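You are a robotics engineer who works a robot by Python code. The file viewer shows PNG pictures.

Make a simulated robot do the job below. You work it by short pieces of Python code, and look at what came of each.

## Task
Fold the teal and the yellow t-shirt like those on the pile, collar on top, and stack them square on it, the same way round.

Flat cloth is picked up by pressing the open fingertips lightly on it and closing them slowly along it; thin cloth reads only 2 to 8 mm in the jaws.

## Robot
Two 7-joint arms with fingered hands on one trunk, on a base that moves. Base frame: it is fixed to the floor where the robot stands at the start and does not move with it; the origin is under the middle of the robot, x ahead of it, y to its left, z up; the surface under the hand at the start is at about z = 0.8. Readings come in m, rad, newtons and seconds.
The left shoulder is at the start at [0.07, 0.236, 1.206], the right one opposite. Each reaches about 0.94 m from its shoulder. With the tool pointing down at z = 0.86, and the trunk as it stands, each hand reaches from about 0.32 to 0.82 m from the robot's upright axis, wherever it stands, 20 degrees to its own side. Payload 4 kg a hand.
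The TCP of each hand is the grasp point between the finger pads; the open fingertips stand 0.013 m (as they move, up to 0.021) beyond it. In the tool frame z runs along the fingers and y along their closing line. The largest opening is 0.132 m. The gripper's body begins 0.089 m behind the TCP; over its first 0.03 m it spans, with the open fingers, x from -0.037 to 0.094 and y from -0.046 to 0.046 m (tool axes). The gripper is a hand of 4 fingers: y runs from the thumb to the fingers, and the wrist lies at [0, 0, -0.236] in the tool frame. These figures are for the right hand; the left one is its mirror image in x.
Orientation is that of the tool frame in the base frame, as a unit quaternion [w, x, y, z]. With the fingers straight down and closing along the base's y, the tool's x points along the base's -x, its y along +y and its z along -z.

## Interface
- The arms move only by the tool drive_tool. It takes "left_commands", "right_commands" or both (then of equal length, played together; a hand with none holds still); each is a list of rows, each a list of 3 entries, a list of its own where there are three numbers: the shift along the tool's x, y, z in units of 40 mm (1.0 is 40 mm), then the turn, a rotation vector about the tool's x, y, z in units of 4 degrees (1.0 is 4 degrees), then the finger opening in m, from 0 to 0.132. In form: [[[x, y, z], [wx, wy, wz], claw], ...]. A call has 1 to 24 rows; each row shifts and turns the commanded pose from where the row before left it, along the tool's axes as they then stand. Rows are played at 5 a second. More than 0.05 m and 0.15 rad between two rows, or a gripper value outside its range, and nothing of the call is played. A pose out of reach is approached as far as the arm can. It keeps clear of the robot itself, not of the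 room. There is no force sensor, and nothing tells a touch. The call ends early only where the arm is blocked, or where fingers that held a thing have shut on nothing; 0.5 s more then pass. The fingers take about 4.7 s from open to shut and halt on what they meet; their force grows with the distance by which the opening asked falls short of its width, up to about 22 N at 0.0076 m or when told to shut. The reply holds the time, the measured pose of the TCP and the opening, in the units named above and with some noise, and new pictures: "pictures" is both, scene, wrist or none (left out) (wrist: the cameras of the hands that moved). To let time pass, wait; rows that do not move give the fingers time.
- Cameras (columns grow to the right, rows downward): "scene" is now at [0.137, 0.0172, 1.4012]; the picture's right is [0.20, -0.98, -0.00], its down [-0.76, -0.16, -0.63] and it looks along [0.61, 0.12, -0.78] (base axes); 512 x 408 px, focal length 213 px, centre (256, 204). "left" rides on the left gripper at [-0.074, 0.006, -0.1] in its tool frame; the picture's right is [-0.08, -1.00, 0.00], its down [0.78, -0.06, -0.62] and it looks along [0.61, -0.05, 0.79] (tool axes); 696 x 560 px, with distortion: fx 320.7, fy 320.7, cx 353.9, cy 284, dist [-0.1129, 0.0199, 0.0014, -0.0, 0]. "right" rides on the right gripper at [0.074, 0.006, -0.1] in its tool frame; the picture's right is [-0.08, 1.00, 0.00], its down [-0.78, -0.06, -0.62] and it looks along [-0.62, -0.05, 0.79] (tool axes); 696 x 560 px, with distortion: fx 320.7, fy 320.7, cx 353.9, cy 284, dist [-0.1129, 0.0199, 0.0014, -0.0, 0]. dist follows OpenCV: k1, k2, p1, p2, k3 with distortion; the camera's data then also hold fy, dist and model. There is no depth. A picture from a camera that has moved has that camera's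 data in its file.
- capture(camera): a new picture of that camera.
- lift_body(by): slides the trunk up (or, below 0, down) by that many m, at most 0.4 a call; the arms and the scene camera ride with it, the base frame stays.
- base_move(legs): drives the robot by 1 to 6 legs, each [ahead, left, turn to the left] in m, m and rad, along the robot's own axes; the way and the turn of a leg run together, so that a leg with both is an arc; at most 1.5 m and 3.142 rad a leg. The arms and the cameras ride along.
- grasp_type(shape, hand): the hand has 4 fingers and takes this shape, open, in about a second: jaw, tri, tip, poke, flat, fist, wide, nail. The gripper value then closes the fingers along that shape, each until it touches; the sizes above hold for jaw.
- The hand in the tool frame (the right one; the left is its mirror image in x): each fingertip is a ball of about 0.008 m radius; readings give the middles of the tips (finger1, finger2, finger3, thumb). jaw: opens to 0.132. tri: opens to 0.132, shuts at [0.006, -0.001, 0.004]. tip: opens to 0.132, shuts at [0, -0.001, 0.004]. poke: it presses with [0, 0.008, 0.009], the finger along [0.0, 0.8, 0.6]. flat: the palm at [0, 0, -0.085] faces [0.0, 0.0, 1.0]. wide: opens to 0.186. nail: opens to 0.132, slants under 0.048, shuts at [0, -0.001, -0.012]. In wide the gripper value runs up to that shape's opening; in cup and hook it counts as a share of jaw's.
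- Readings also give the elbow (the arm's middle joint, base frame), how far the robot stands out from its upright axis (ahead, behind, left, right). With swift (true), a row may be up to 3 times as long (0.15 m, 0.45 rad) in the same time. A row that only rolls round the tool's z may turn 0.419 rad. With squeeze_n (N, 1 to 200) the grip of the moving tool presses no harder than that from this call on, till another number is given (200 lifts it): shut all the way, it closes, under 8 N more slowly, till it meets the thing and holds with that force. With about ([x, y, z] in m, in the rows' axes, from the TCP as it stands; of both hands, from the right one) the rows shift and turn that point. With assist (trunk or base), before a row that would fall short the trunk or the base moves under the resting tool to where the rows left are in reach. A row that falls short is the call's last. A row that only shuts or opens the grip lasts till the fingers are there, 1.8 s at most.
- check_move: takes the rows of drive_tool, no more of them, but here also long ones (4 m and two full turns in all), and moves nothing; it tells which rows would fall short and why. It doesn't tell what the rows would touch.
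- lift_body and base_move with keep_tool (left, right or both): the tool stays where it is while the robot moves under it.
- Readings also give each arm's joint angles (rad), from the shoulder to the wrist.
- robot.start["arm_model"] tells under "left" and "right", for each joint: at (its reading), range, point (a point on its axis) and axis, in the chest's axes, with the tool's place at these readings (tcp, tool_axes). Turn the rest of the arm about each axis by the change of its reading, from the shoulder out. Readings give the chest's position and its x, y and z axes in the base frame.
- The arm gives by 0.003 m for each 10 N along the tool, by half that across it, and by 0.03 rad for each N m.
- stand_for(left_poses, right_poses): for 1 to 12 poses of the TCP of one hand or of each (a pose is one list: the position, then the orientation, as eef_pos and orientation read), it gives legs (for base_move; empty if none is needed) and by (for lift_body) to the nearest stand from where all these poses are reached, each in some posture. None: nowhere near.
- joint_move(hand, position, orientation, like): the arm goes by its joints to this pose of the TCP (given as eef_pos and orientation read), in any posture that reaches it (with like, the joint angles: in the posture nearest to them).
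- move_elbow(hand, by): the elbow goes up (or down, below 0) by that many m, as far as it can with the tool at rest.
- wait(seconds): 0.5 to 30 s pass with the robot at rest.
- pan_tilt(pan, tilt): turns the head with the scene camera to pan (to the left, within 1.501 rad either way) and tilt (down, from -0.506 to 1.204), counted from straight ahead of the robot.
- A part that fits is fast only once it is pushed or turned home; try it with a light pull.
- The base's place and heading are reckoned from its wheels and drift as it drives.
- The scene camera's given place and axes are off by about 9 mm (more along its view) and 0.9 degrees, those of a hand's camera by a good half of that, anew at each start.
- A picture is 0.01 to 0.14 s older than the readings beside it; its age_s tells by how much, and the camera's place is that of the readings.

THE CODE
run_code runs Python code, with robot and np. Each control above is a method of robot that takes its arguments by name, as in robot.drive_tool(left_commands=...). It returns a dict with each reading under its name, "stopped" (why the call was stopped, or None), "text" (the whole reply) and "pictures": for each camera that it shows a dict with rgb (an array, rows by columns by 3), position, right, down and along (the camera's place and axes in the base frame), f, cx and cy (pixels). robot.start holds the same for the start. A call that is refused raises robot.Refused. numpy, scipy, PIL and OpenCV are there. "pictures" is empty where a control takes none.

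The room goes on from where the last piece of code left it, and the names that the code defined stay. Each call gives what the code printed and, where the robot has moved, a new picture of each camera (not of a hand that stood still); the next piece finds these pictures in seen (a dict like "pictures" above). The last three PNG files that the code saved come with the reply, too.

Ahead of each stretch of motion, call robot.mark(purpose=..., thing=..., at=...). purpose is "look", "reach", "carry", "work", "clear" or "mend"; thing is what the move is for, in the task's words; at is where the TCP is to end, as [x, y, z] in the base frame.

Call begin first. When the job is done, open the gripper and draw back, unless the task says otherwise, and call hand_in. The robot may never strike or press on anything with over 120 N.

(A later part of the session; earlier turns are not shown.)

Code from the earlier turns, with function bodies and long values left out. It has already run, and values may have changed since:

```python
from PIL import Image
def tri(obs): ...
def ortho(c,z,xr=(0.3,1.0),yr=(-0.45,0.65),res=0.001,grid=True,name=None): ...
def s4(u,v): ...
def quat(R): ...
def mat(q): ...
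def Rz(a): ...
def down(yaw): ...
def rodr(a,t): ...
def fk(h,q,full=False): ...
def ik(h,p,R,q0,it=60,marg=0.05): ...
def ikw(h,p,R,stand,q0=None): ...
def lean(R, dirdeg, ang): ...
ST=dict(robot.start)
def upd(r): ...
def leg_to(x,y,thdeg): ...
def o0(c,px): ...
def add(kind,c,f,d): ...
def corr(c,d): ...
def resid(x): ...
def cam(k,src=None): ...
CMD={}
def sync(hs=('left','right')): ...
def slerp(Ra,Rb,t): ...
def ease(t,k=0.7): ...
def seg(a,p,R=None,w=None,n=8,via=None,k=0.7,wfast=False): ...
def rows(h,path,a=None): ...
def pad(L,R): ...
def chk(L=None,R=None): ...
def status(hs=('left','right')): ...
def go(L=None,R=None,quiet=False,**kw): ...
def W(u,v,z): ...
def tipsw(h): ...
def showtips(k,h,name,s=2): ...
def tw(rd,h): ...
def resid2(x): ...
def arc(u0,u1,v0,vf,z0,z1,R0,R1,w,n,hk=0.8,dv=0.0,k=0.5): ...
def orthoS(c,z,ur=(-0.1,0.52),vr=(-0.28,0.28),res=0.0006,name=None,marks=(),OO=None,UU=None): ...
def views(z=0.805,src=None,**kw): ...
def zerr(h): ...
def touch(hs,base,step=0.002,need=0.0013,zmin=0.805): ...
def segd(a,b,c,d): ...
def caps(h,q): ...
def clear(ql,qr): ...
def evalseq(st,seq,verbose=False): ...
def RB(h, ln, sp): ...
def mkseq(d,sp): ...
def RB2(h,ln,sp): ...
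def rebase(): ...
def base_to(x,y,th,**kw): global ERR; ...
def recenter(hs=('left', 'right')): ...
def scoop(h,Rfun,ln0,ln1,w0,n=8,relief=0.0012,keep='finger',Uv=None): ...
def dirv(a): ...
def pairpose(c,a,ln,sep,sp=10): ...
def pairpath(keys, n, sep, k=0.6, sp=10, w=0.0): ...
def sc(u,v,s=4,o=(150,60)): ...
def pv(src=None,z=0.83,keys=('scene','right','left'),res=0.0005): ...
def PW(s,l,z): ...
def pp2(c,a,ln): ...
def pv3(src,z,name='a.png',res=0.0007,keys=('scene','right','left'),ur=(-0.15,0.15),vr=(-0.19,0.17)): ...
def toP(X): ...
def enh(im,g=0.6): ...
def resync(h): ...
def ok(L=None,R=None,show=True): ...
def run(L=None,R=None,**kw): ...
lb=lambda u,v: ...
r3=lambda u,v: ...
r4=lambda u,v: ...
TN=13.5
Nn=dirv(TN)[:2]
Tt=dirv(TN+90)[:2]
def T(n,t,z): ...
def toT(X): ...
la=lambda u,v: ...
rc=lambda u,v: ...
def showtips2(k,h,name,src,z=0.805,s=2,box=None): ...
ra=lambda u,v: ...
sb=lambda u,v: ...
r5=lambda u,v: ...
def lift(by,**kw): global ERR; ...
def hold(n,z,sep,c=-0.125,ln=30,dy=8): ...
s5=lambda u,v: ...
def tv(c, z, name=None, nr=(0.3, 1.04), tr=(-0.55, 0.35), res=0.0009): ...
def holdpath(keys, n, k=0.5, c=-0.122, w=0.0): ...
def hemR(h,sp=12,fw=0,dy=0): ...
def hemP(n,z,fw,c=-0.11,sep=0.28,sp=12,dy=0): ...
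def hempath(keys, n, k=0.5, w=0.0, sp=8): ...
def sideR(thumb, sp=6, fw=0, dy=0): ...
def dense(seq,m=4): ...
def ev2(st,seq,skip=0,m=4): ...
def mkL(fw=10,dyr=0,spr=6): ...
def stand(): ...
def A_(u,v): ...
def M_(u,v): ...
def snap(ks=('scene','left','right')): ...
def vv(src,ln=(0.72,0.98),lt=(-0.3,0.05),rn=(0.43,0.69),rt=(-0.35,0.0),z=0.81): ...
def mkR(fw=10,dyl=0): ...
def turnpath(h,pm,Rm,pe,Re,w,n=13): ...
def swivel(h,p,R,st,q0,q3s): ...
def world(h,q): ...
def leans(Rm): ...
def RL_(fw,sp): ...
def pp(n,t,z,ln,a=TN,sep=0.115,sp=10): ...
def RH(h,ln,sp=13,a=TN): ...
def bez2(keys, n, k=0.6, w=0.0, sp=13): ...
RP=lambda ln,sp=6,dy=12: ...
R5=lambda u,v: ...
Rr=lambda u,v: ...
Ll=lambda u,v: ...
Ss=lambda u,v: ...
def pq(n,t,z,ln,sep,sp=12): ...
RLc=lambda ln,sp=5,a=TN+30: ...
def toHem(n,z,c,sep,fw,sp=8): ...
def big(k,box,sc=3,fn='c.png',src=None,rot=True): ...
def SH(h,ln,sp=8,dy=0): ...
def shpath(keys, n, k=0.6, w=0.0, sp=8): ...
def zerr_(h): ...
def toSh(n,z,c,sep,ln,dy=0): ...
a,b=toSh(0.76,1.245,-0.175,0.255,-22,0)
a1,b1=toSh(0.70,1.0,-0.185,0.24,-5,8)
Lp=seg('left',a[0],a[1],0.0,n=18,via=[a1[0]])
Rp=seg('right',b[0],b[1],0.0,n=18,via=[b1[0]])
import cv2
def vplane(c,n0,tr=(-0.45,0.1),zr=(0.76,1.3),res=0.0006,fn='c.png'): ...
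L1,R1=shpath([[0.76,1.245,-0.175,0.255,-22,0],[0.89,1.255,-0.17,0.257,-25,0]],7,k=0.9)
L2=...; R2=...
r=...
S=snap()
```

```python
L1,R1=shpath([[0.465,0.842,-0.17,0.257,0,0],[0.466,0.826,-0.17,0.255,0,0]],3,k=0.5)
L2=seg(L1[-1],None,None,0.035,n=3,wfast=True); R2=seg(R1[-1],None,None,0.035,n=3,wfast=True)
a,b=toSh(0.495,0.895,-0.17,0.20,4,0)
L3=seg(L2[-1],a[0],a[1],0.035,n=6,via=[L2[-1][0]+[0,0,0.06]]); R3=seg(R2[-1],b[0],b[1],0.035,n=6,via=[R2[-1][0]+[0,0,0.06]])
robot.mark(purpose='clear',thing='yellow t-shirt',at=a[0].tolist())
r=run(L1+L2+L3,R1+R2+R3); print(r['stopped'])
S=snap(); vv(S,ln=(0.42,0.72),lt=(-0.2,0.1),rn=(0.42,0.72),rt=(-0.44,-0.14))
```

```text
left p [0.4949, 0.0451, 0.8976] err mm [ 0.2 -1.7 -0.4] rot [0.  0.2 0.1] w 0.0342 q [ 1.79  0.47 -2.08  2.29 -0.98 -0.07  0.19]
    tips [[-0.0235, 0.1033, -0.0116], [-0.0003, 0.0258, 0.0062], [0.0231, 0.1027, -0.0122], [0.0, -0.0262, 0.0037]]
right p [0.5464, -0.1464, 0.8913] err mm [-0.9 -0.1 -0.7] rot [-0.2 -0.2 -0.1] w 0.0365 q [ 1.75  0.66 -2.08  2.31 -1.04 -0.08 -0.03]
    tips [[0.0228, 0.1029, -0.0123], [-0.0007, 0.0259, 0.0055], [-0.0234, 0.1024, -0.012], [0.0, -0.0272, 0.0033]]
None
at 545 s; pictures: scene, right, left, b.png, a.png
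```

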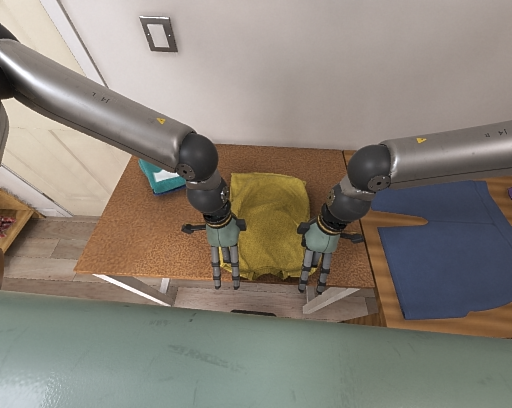

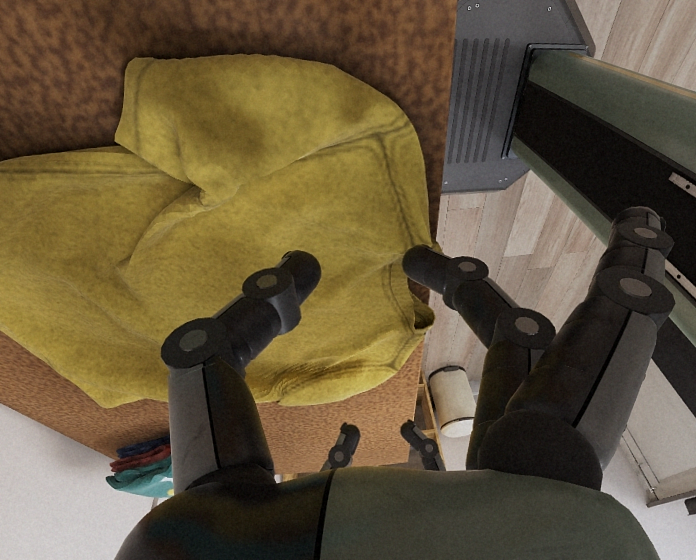

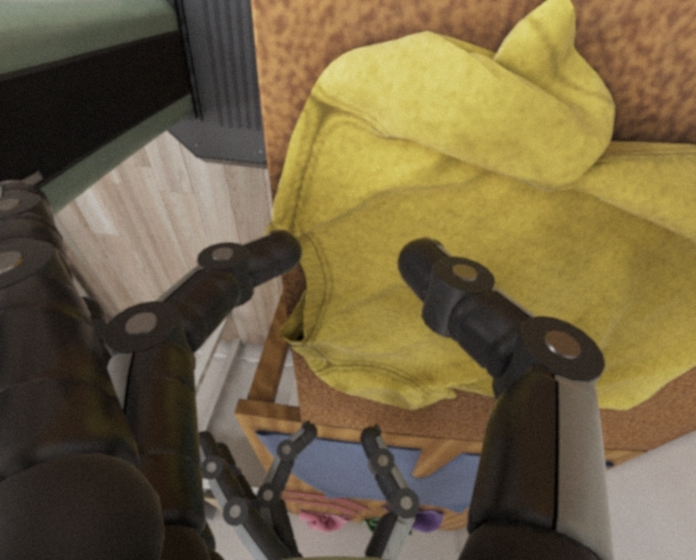

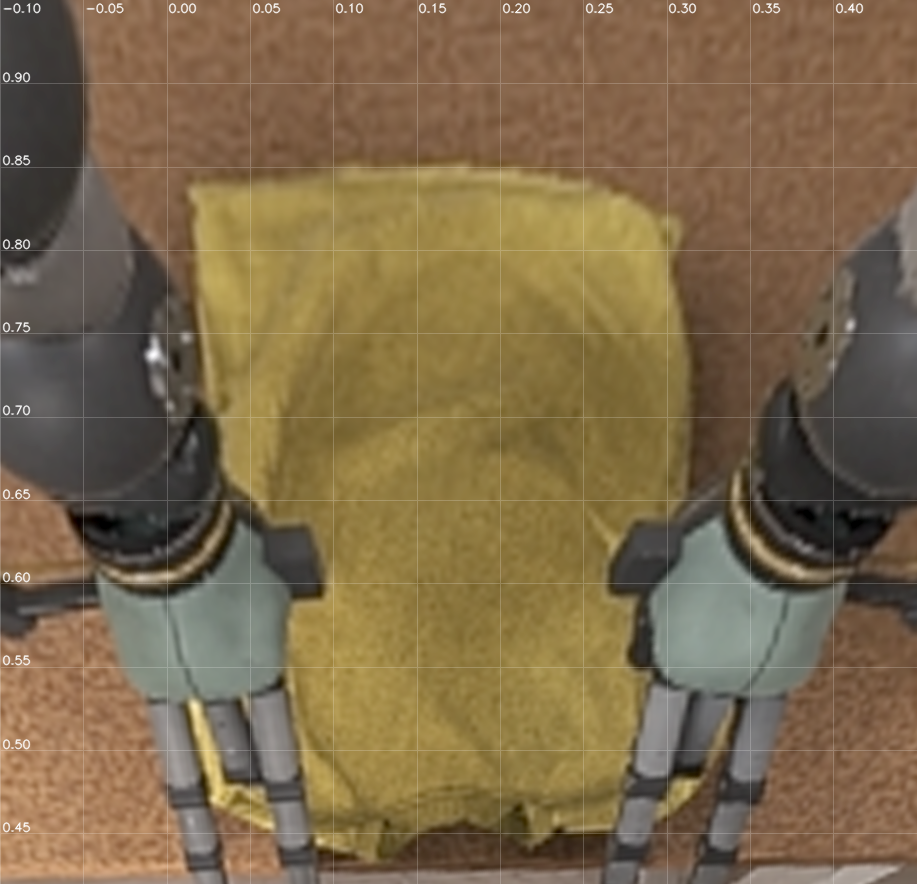

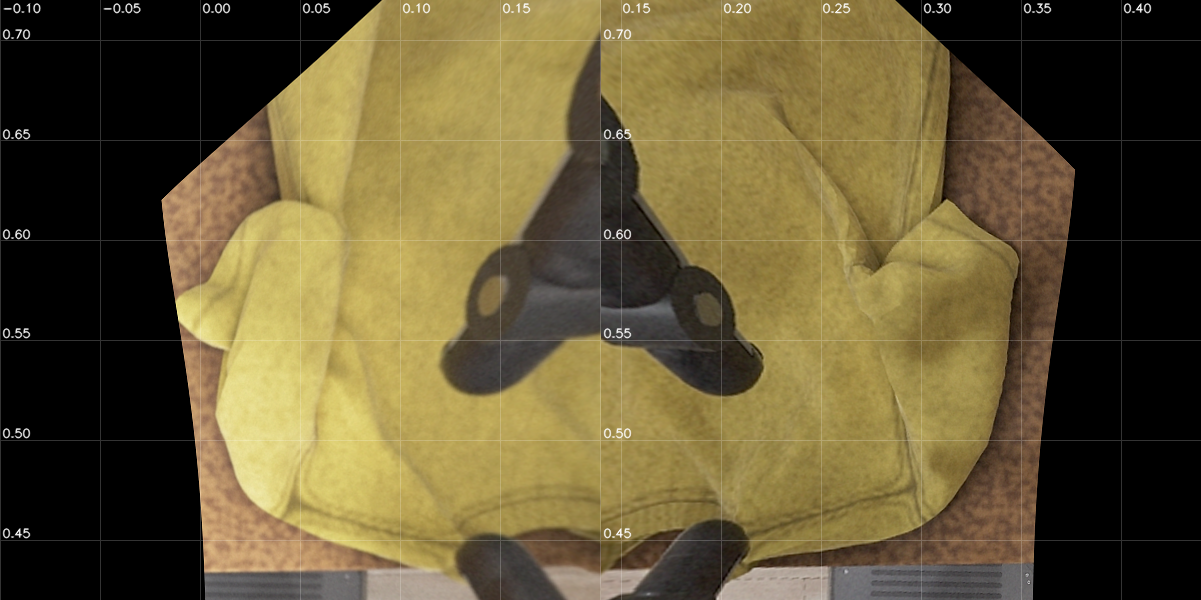

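```python
def stT(n,t,dh,z): p=T(n,t,0); return (p[0],p[1],TN+dh,z)
seq=[((CMD['left'][0],CMD['left'][1]),(CMD['right'][0],CMD['right'][1]))]
def lerpseq(keys,m=6):
    out=[]
    for (a,b),(c_,d) in zip(keys[:-1],keys[1:]):
        for i in range(1,m+1):
            t=i/m; out.append(((a[0]*(1-t)+c_[0]*t,slerp(a[1],c_[1],t)),(b[0]*(1-t)+d[0]*t,slerp(b[1],d[1],t))))
    return out
keys=[seq[0],
 ((T(0.815,-0.03,0.89),sideR(1,8,8)),(T(0.56,-0.005,0.89),sideR(1,8,0))),
 ((T(0.815,-0.03,0.82),sideR(1,8,8)),(T(0.56,-0.005,0.815),sideR(1,8,0))),
 ((T(0.815,-0.085,0.87),sideR(1,8,8)),(T(0.53,-0.085,0.93),sideR(1,8,0))),
 ((T(0.815,-0.13,0.835),sideR(1,8,8)),(T(0.53,-0.21,0.835),sideR(1,8,0)))]
for st in (stand(),stT(0.19,-0.08,-4,1.2777),stT(0.20,-0.04,-8,1.2777),stT(0.20,-0.04,-8,1.3465)):
    print(np.round(st,3)); e=evalseq(st,lerpseq(keys)); print(e[5::3])
e=evalseq(stand(),lerpseq(keys,3),verbose=True)
print(robot.start['arm_model']['right'])
```

```text
[ 0.184 -0.096 11.86   1.276]
[(0, 2, 32), (0, 3, 31), (0, 4, 30), (0, 0, 42), (0, 0, 69), (0, 0, 86), (0, 0, 98)]
[ 0.203 -0.033  9.5    1.278]
[(0, 0, 47), (0, 0, 46), (0, 0, 46), (0, 0, 65), (0, 0, 93), (0, 0, 86), (0, 0, 98)]
[0.204 0.008 5.5   1.278]
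[(0, 0, 47), (0, 0, 46), (0, 0, 46), (0, 0, 65), (0, 0, 93), (0, 0, 86), (0, 0, 98)]
[0.204 0.008 5.5   1.346]
[(0, 0, 47), (0, 0, 46), (0, 0, 46), (0, 0, 65), (0, 0, 93), (0, 0, 86), (0, 0, 98)]
[ 1.77  0.55 -2.08  2.02 -0.96  0.01  0.4 ] [ 1.75  0.27 -2.02  2.06 -1.08  0.06 -0.38] (0, 0, 73)
[ 1.72  0.51 -2.04  1.7  -0.97  0.08  0.68] [ 1.77 -0.08 -2.03  1.76 -1.12  0.2  -0.83] (0, 0, 58)
[ 1.65  0.37 -2.01  1.26 -1.01  0.16  0.96] [ 1.6  -0.35 -1.87  1.33 -1.42  0.12 -1.5 ] (0, 2, 32)
[ 1.61  0.36 -2.02  1.23 -0.97  0.15  0.95] [ 1.53 -0.35 -1.87  1.29 -1.42  0.05 -1.53] (0, 3, 32)
[ 1.57  0.34 -2.03  1.19 -0.94  0.14  0.93] [ 1.46 -0.35 -1.88  1.24 -1.42 -0.01 -1.56] (0, 3, 31)
[ 1.52  0.33 -2.05  1.15 -0.91  0.13  0.92] [ 1.38 -0.35 -1.87  1.18 -1.42 -0.08 -1.61] (0, 4, 30)
[ 1.55  0.3  -2.03  1.16 -0.94  0.13  0.95] [ 1.51 -0.28 -1.89  1.4  -1.4   0.01 -1.48] (0, 0, 36)
[ 1.57  0.27 -2.01  1.16 -0.97  0.14  0.98] [ 1.61 -0.2  -1.85  1.59 -1.42  0.06 -1.38] (0, 0, 49)
[ 1.6   0.24 -2.    1.16 -1.    0.15  1.  ] [ 1.71 -0.12 -1.82  1.76 -1.42  0.13 -1.31] (0, 0, 69)
[ 1.57  0.19 -2.    1.11 -0.99  0.15  1.01] [ 1.67 -0.02 -1.89  1.85 -1.37  0.04 -1.32] (0, 0, 83)
[ 1.55  0.15 -2.01  1.06 -0.97  0.15  1.01] [ 1.62  0.08 -1.96  1.92 -1.33 -0.04 -1.35] (0, 0, 88)
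[ 1.52  0.1  -2.02  1.   -0.96  0.15  1.01] [ 1.58  0.18 -2.03  1.95 -1.27 -0.13 -1.42] (0, 0, 98)
{'at': [2.4583, 0.3749, -2.22669, 1.6612, -1.24686, 0.77946, 1.13813], 'range': [[-1.15192, 2.96706], [-0.40143, 2.56563], [-2.56563, 2.56563], [0.03491, 2.51327], [-1.46608, 1.46608], [-2.00713, 2.00713], [-3.00197, 3.00197]], 'point': [[0.066, -0.1627, 0.0004], [0.066, -0.2359, 0.0004], [0.127, -0.2741, 0.0758], [0.2899, -0.3401, 0.2468], [0.4785, -0.1344, 0.2067], [0.5289, -0.1574, 0.1511], [0.5292, -0.1574, 0.0961]], 'axis': [[0.0, -1.0, -0.0004], [0.7776, 0.0002, -0.6287], [0.5851, -0.3664, 0.7235], [-0.4758, 0.5673, 0.6721], [0.642, -0.2983, 0.7063], [0.4184, 0.9083, 0.0032], [0.0056, 0.001, -1.0]], 'slides': [False, False, False, False, False, False, False], 'tcp': [0.5302, -0.1572, -0.0852], 'tool_axes': [[-1.0, -0.001, -0.0056], [-0.001, 1.0, 0.001], [0.0056, 0.001, -1.0]]}
at 545 s; pictures: none, as the robot has not moved
```

```python
robot.mark(purpose='reach',thing='yellow t-shirt left side',at=T(0.815,-0.03,0.82).tolist())
p=T(0.20,-0.04,0); base_to(p[0],p[1],TN-8)
pL=T(0.815,-0.025,0.895); pR=T(0.555,-0.005,0.905)
Lp=seg('left',pL,sideR(1,8,8),0.055,n=16,via=[CMD['left'][0]*0.3+pL*0.7+[0,0,0.04]])
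Rp=seg('right',pR,sideR(1,8,0),0.055,n=16,via=[CMD['right'][0]+[0,0,0.04]])
print(evalseq(stand(),[(l[:2],r[:2]) for l,r in zip(Lp,Rp)]))
r=run(Lp,Rp); print(r['stopped'])
S=snap(); vv(S,ln=(0.66,0.94),lt=(-0.2,0.1),rn=(0.41,0.69),rt=(-0.2,0.1))
```

```text
[0.2058, 0.0092, 0.105] [0.2096, 0.0068, 1.2757]
[(0, 0, 139), (0, 0, 139), (0, 0, 139), (0, 0, 139), (0, 0, 139), (0, 0, 138), (0, 0, 136), (0, 0, 134), (0, 0, 127), (0, 0, 117), (0, 0, 111), (0, 0, 88), (0, 0, 60), (0, 0, 47), (0, 0, 46), (0, 0, 52)]
left p [0.7983, 0.1644, 0.8948] err mm [-0.  -1.5 -0.2] rot [-0.1 -0.1 -0. ] w 0.0536 q [ 1.65  0.43 -1.93  1.53 -1.06 -0.    1.23]
    tips [[-0.0235, 0.1033, -0.0116], [0.0001, 0.0344, 0.0065], [0.0231, 0.1027, -0.0122], [0.0002, -0.0373, 0.0033]]
right p [0.5406, 0.1243, 0.9041] err mm [-0.2 -0.4 -0.9] rot [ 0.   0.  -0.3] w 0.0559 q [ 1.84 -0.26 -1.99  1.82 -1.18  0.18 -1.24]
    tips [[0.0228, 0.1029, -0.0123], [0.0004, 0.0358, 0.0041], [-0.0234, 0.1024, -0.012], [0.0003, -0.037, 0.0036]]
None
at 551 s; pictures: scene, right, left, b.png, a.png
```

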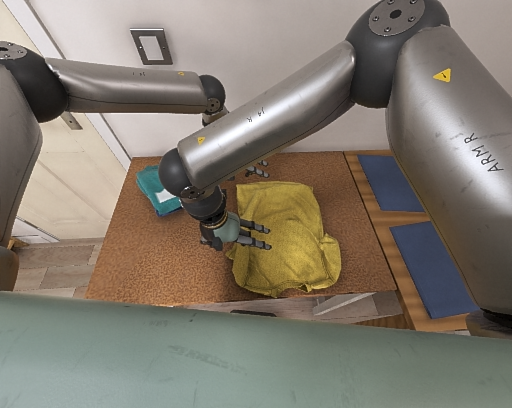

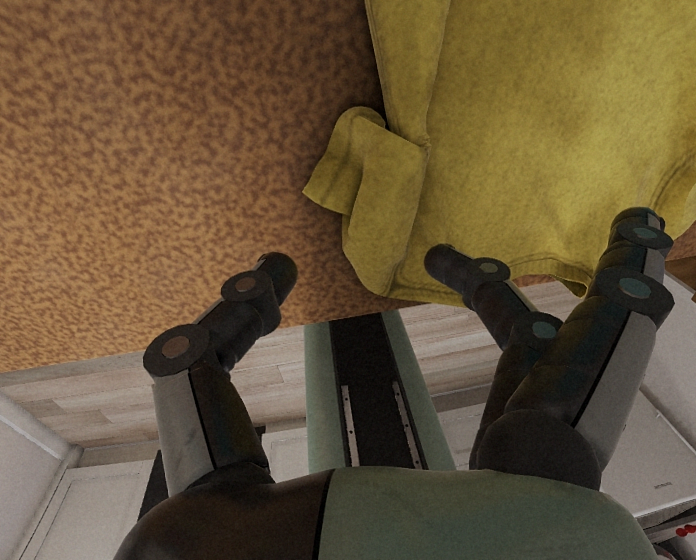

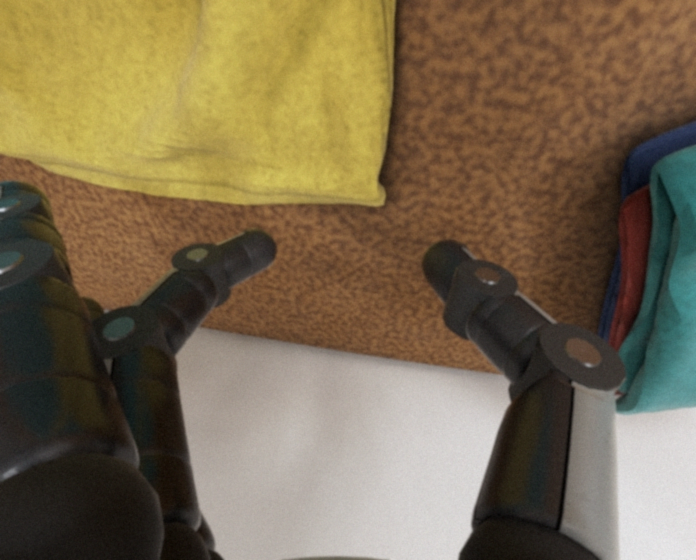

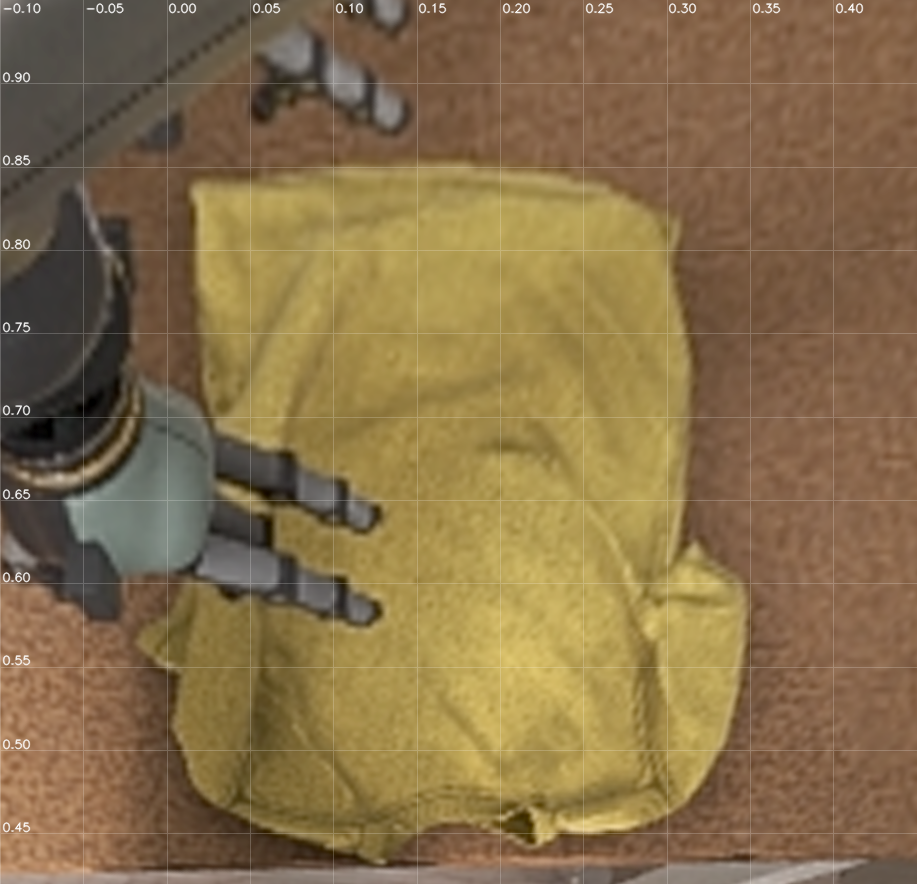

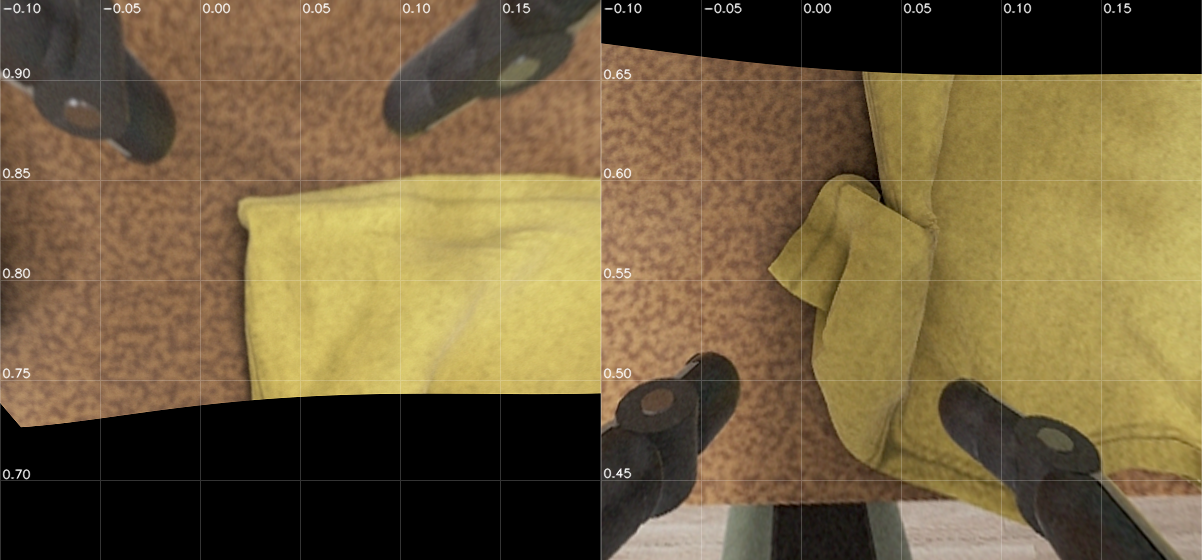

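```python
recenter()
def tcp_for_thumb(th,Rm,w):  # TCP so that the thumb's centre is at th
    return np.array(th,float)-Rm@np.array([0,-(w+0.0175)/2,0.0035])
def tcp_for_finger(fg,Rm,w):
    return np.array(fg,float)-Rm@np.array([0,(w+0.0175)/2,0.005])
RRs=sideR(1,18,0)
pR=tcp_for_thumb(T(0.563,0.001,0.816),RRs,0.055)
pL=T(0.82,-0.032,0.825)
print(toT(pR))
Lp=seg('left',pL,sideR(1,6,6),0.04,n=7,via=[pL+[0,0,0.03]]); Rp=seg('right',pR,RRs,0.055,n=7,via=[pR+[0,0,0.03]])
run(Lp,Rp)
print(zerr_('left'),zerr_('right'))
touch(('left','right'),{'left':0,'right':0},step=0.002,need=0.001)
print(np.round([toT(x) for x in tw(ST,'right')],3))
```

```text
[ 0.563 -0.032  0.831]
left p [0.8048, 0.1601, 0.8247] err mm [-0.  -0.2 -0.3] rot [ 0.  -0.3 -0.2] w 0.0391 q [ 1.54  0.32 -2.    1.35 -1.    0.    1.17]
    tips [[-0.0231, 0.0992, -0.0098], [-0.0003, 0.0259, 0.0044], [0.0227, 0.0988, -0.0095], [-0.0002, -0.0295, 0.0025]]
right p [0.5547, 0.1, 0.8311] err mm [-0.3  0.1  0.6] rot [ 0.1  0.2 -0.1] w 0.0559 q [ 1.68 -0.39 -2.15  1.61 -1.25  0.16 -1.32]
    tips [[0.0228, 0.1029, -0.0123], [0.0004, 0.0358, 0.0041], [-0.0234, 0.1024, -0.012], [0.0003, -0.037, 0.0036]]
-0.3 0.6
{'left': (np.float64(0.823), np.float64(-0.1)), 'right': (np.float64(0.8285), np.float64(0.5))}
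{'left': (np.float64(0.821), np.float64(0.5)), 'right': (np.float64(0.8265), np.float64(1.0))}
{'left': (np.float64(0.819), np.float64(2.0)), 'right': (np.float64(0.8245), np.float64(1.5))}
[[ 0.586 -0.126  0.869]
 [ 0.563 -0.067  0.833]
 [ 0.539 -0.126  0.868]
 [ 0.563  0.002  0.813]]
at 555 s; pictures: scene, right, left
```

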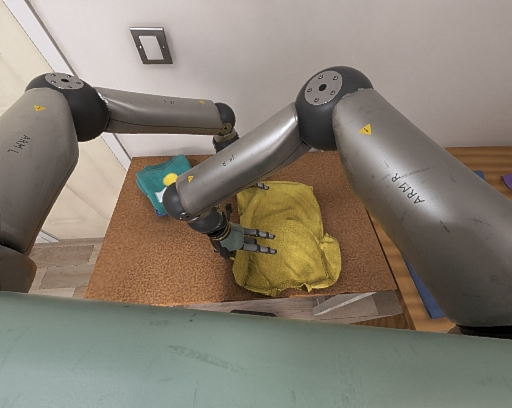

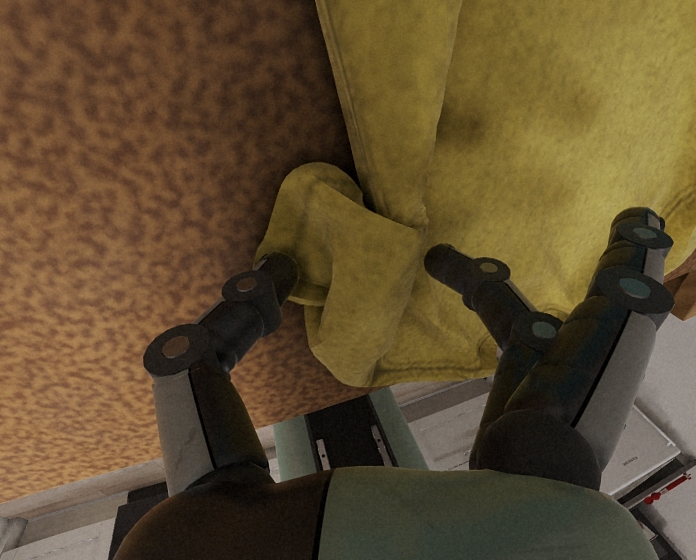

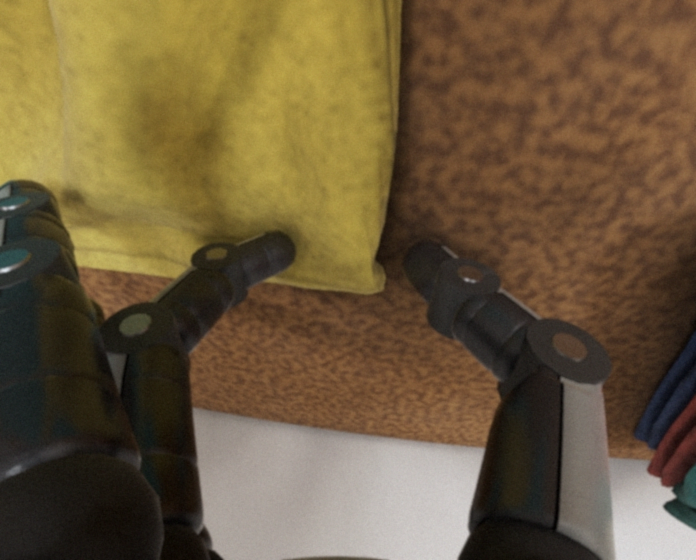

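```python
robot.mark(purpose='work',thing='yellow t-shirt left sleeve',at=(CMD['right'][0]+T(-0.028,0.04,0)).tolist())
L0=seg('left',CMD['left'][0]-[0,0,0.0012],n=1); R0=seg('right',CMD['right'][0]-[0,0,0.002],n=1)
go(L0,R0,quiet=True)
Lp=scoop('left',lambda l:sideR(1,l,6),6,8,0.04,n=8,relief=0.0012,Uv=-np.r_[Tt,0]); Lp+=[Lp[-1]]*3
Rp=seg('right',CMD['right'][0]+T(-0.028,0.04,0),n=8); Rp+=seg(Rp[-1],Rp[-1][0]+[0,0,0.035]+T(0,0.008,0),n=3)
r=run(Lp,Rp); print(r['stopped'])
S=snap(); vv(S,ln=(0.66,0.94),lt=(-0.2,0.1),rn=(0.41,0.69),rt=(-0.17,0.13))
```

```text
['right hand would fall short: row 8 (row 8: joint 2, 5 at its end (1 is at the shoulder); short by 0.005 m and 0.017 rad; the last pose is in reach with the trunk moved by -0.5 m; with assist the robot looks for a place from which the rows are in reach)']
Traceback (most recent call last):
  File "code217", line 6, in <module>
    r=run(Lp,Rp); print(r['stopped'])
  File "code60", line 15, in run
    if not ok(L,R): raise RuntimeError('not in reach; nothing moved')
                    ^^^^^^^^^^^^^^^^^^^^^^^^^^^^^^^^^^^^^^^^^^^^^^^^^
RuntimeError: not in reach; nothing moved
at 555 s; pictures: scene
```

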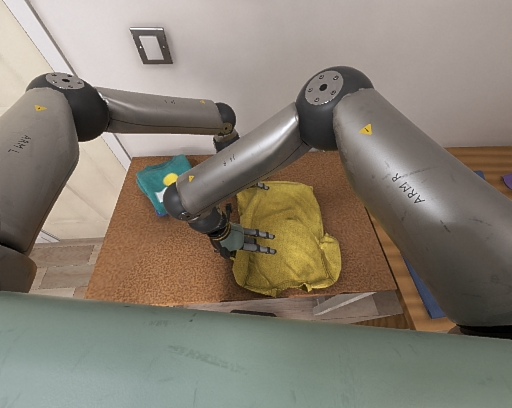

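```python
Lp=scoop('left',lambda l:sideR(1,l,6),6,8,0.04,n=8,relief=0.0012,Uv=-np.r_[Tt,0]); Lp+=[Lp[-1]]*3
th0=CMD['right'][0]+CMD['right'][1]@np.array([0,-(0.055+0.0175)/2,0.0035])
Rp=[]
for i in range(1,9):
    t=ease(i/8,0.6); Rm=sideR(1,18-8*t,0); Rp.append((tcp_for_thumb(th0+t*T(-0.028,0.04,0),Rm,0.055),Rm,0.055))
Rp+=seg(Rp[-1],Rp[-1][0]+[0,0,0.04]+T(0,0.012,0),sideR(1,5,0),n=3)
r=run(Lp,Rp); print(r['stopped'])
S=snap(); vv(S,ln=(0.66,0.94),lt=(-0.2,0.1),rn=(0.41,0.69),rt=(-0.17,0.13))
```

```text
left p [0.8085, 0.145, 0.8188] err mm [-0.   0.1  1.6] rot [ 0.  -0.1 -0. ] w 0.0118 q [ 1.52  0.31 -1.98  1.32 -0.97  0.    1.16]
    tips [[-0.0229, 0.0787, 0.0043], [0.0002, 0.0046, 0.0009], [0.023, 0.0819, 0.0022], [0.0004, -0.0132, 0.0016]]
right p [0.5158, 0.1419, 0.8584] err mm [-0.2 -0.4  0.7] rot [ 0.2 -0.1 -0. ] w 0.057 q [ 1.69 -0.28 -2.    1.78 -1.18  0.04 -1.23]
    tips [[0.0228, 0.1029, -0.0123], [0.0004, 0.0358, 0.0041], [-0.0234, 0.1024, -0.012], [-0.0003, -0.0388, 0.0037]]
None
at 558 s; pictures: scene, right, left, b.png, a.png
```

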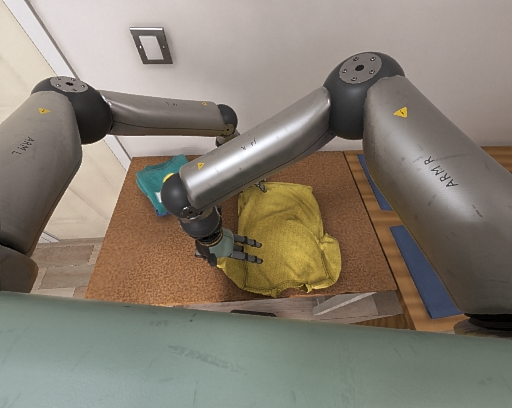

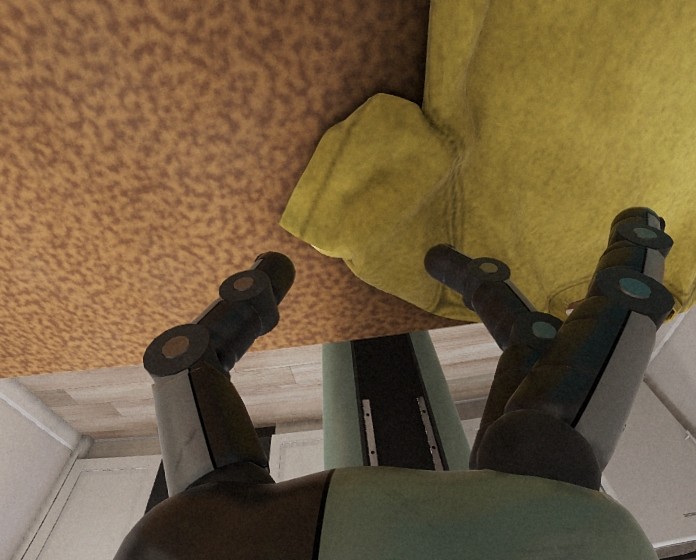

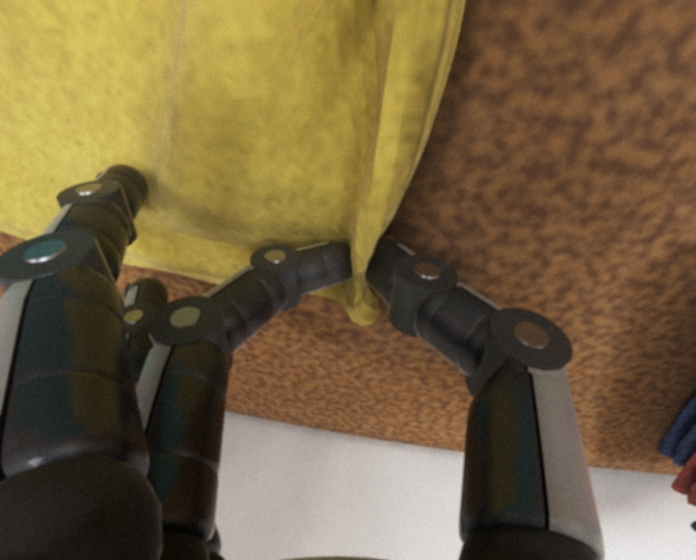

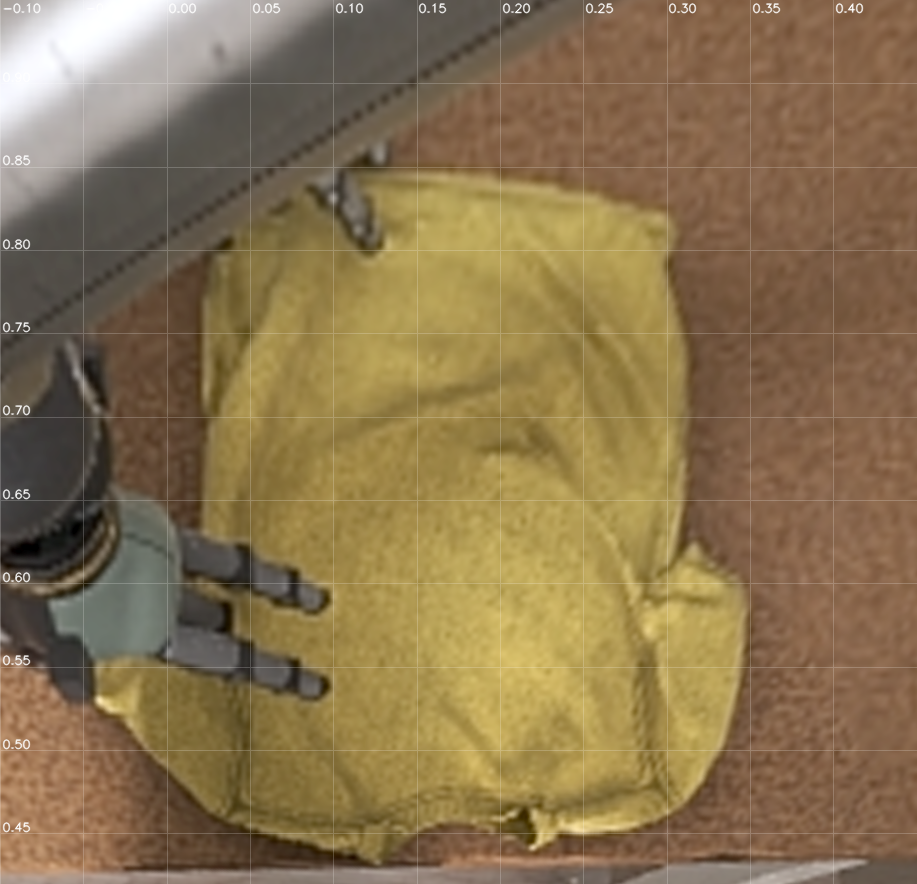

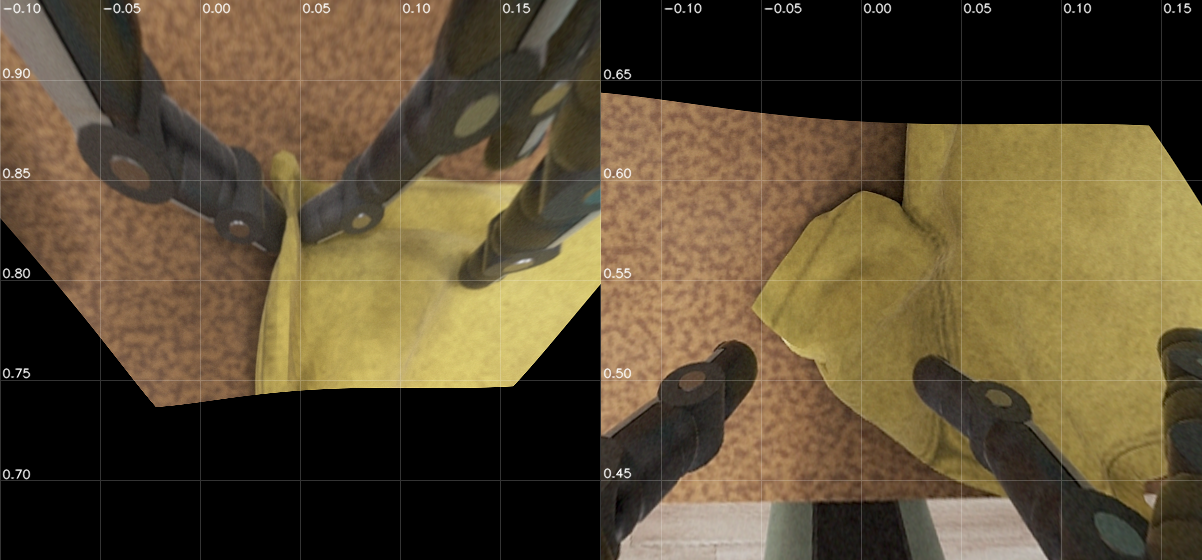

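```python
recenter(('right',))
pR=T(0.5435,0.034,0.820)
Rp=seg('right',pR,sideR(1,5,0,-25),0.04,n=6,via=[pR+[0,0,0.03]])
robot.mark(purpose='reach',thing='yellow t-shirt left cuff',at=pR.tolist())
print(evalseq(stand(),[(CMD['left'][:2],r[:2]) for r in Rp]))
run(None,Rp)
touch(('right',),{'right':0},step=0.002,need=0.0025)
```

```text
[(0, 0, 67), (0, 0, 65), (0, 0, 65), (0, 0, 68), (0, 0, 72), (0, 0, 76)]
right p [0.52, 0.1602, 0.8197] err mm [-0.5  0.3 -0.3] rot [-0.1 -0.2  0.2] w 0.041 q [ 1.56 -0.33 -2.03  1.62 -1.2  -0.02 -0.89]
    tips [[0.0228, 0.1029, -0.0123], [0.0001, 0.0281, 0.0054], [-0.023, 0.1035, -0.0124], [0.0008, -0.03, 0.004]]
{'right': (np.float64(0.818), np.float64(0.1))}
{'right': (np.float64(0.816), np.float64(0.4))}
{'right': (np.float64(0.814), np.float64(2.3))}
{'right': (np.float64(0.812), np.float64(4.1))}
at 562 s; pictures: scene, right
```

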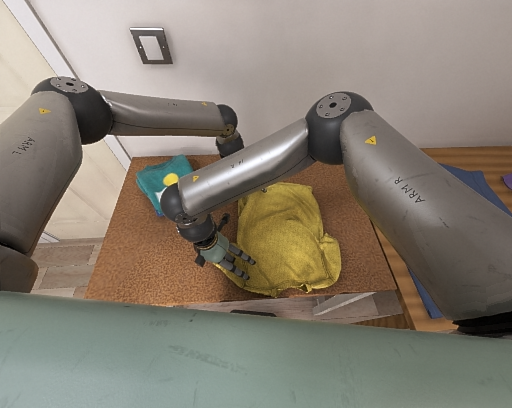

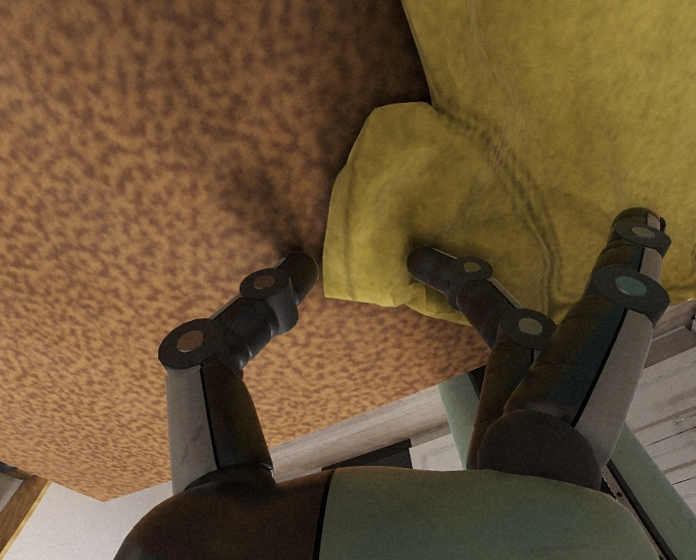

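```python
Rp=scoop('right',lambda l:sideR(1,l,0,-25),5,8,0.04,n=8,relief=0.0018,Uv=-dirv(TN+65)); Rp+=[Rp[-1]]*3
r=run(None,Rp); print(r['stopped'],toT(CMD['left'][0]),toT(CMD['right'][0]))
```

```text
right p [0.5167, 0.1464, 0.8145] err mm [-0.7  1.9  1.9] rot [ 0.4  0.2 -0. ] w 0.0133 q [ 1.55 -0.34 -2.05  1.63 -1.23 -0.01 -0.87]
    tips [[0.0228, 0.0779, 0.0035], [0.0, 0.0043, 0.0001], [-0.0224, 0.0782, 0.0037], [0.0002, -0.0119, 0.0024]]
None [ 0.82  -0.048  0.817] [0.537 0.02  0.813]
at 565 s; pictures: scene, right
```

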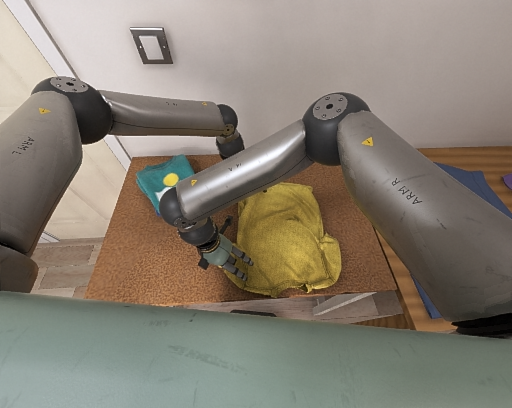

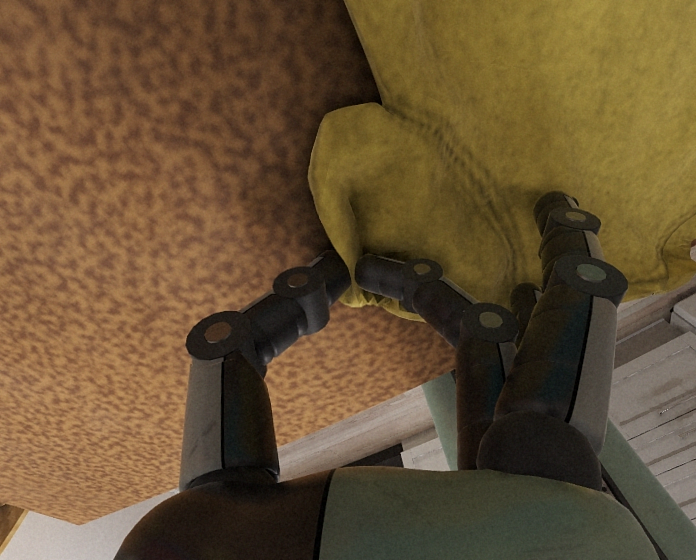

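```python
pL=T(0.823,-0.100,0.848); pR=T(0.528,-0.158,0.855)
Lp=seg('left',pL,sideR(1,12,6),0.0,n=14,via=[T(0.822,-0.048,0.855),T(0.823,-0.08,0.868)],k=0.6)
Rp=seg('right',pR,sideR(1,12,0,0),0.0,n=14,via=[T(0.532,0.012,0.915),T(0.526,-0.12,0.925)],k=0.6)
print(evalseq(stand(),[(l[:2],r[:2]) for l,r in zip(Lp,Rp)]))
robot.mark(purpose='work',thing='yellow t-shirt left side',at=pR.tolist())
r=run(Lp,Rp); print(r['stopped'])
S=snap(); vv(S,ln=(0.66,0.94),lt=(-0.25,0.05),rn=(0.41,0.69),rt=(-0.27,0.03))
```

```text
[(0, 0, 76), (0, 0, 71), (0, 0, 69), (0, 0, 71), (0, 0, 78), (0, 0, 90), (0, 0, 96), (0, 0, 98), (0, 0, 99), (0, 0, 99), (0, 0, 100), (0, 0, 100), (0, 0, 100), (0, 0, 99)]
left p [0.8236, 0.0948, 0.8483] err mm [-0.  -0.1  0.3] rot [-0.1  0.1 -0.2] w 0.0072 q [ 1.54  0.24 -1.94  1.28 -0.97  0.05  1.19]
    tips [[-0.0229, 0.0787, 0.0043], [0.0, 0.0056, 0.0028], [0.023, 0.0767, 0.0032], [-0.0001, -0.0127, 0.0032]]
right p [0.5498, -0.0292, 0.8546] err mm [-0.5  1.2 -0.4] rot [ 0.  -0.2 -0.1] w 0.011 q [ 1.74  0.04 -2.14  2.12 -1.21 -0.08 -1.26]
    tips [[0.0228, 0.0779, 0.0035], [-0.0006, 0.0054, 0.0002], [-0.0224, 0.0782, 0.0037], [0.0002, -0.0119, 0.0024]]
None
at 569 s; pictures: scene, right, left, b.png, a.png
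```

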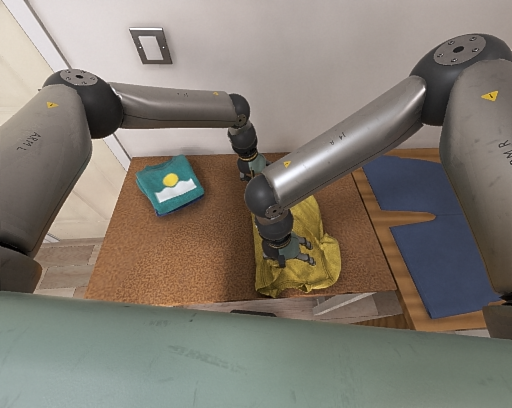

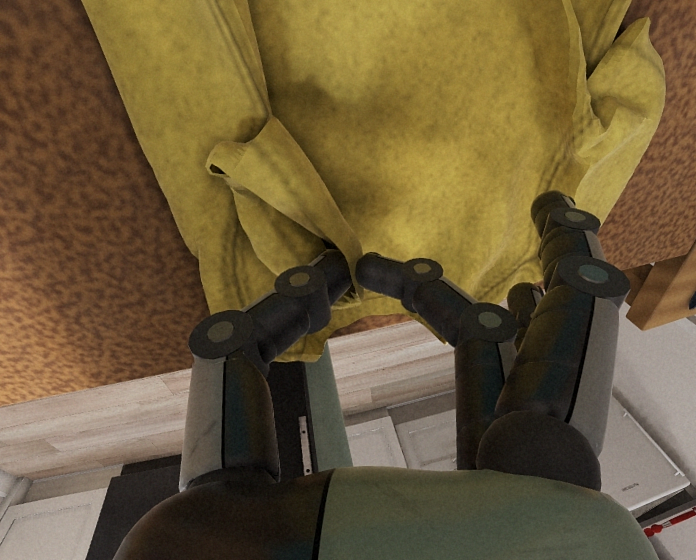

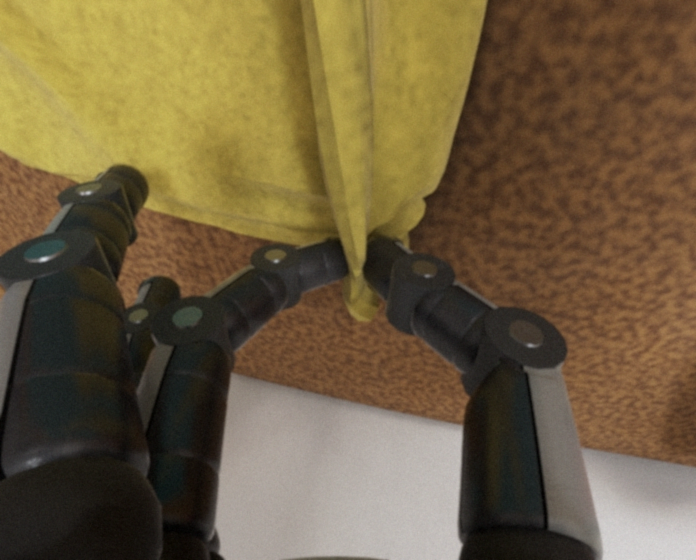

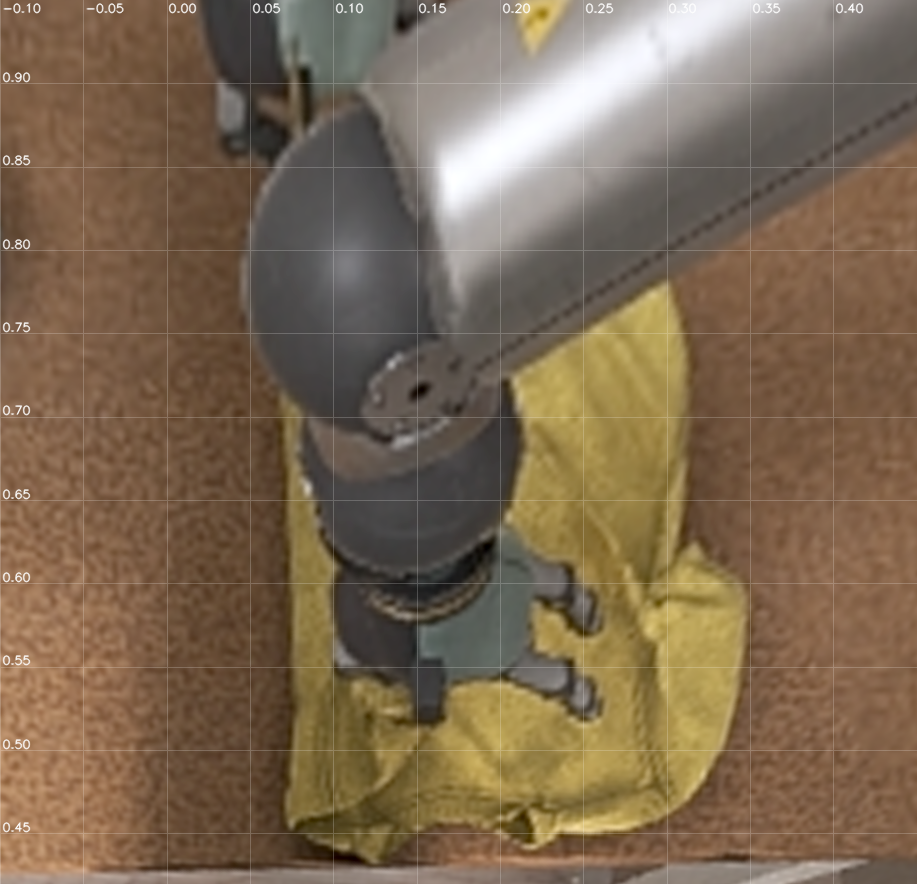

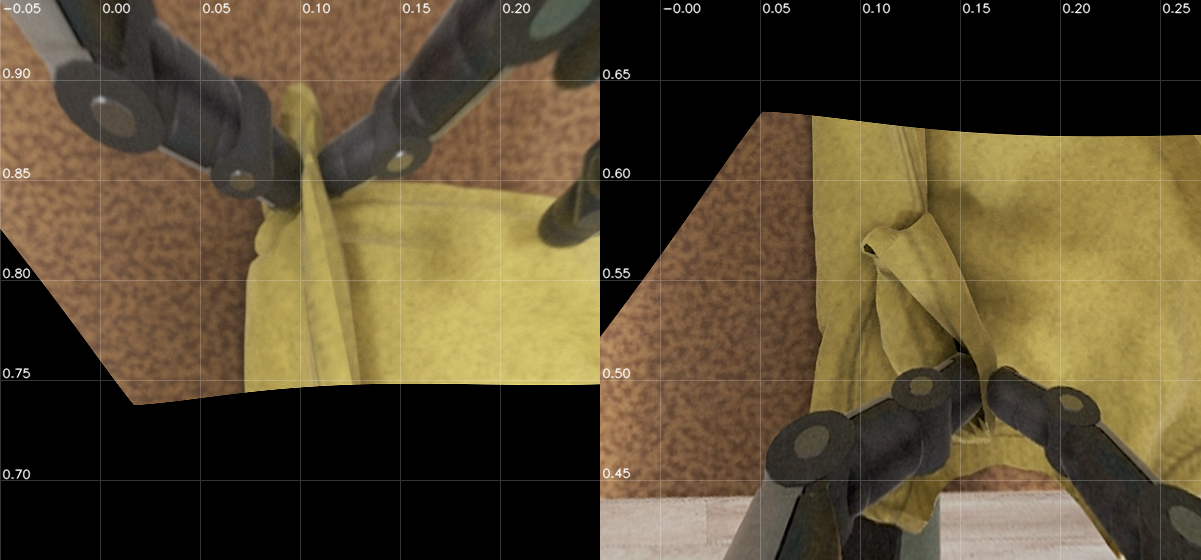

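```python
pL=T(0.824,-0.126,0.836); pR=T(0.528,-0.189,0.838)
Lp=seg('left',pL,sideR(1,12,6),0.0,n=5,k=0.6); Rp=seg('right',pR,sideR(1,12,0,0),0.0,n=5,k=0.6)
r=run(Lp,Rp); print(r['stopped'])
S=snap(); vv(S,ln=(0.66,0.94),lt=(-0.25,0.05),rn=(0.41,0.69),rt=(-0.27,0.03))
```

```text
left p [0.8307, 0.0694, 0.8366] err mm [ 0.1 -0.4  0.6] rot [-0.1  0.1 -0.2] w 0.0072 q [ 1.51  0.16 -1.94  1.19 -0.96  0.06  1.19]
    tips [[-0.0229, 0.0787, 0.0043], [0.0, 0.0056, 0.0028], [0.023, 0.0767, 0.0032], [-0.0001, -0.0127, 0.0032]]
right p [0.5569, -0.0598, 0.8373] err mm [-0.6  0.7 -0.7] rot [ 0.  -0.2 -0.1] w 0.011 q [ 1.71  0.12 -2.2   2.14 -1.18 -0.15 -1.32]
    tips [[0.0228, 0.0779, 0.0035], [-0.0006, 0.0054, 0.0002], [-0.0224, 0.0782, 0.0037], [0.0002, -0.0119, 0.0024]]
None
at 570 s; pictures: scene, right, left, b.png, a.png
```

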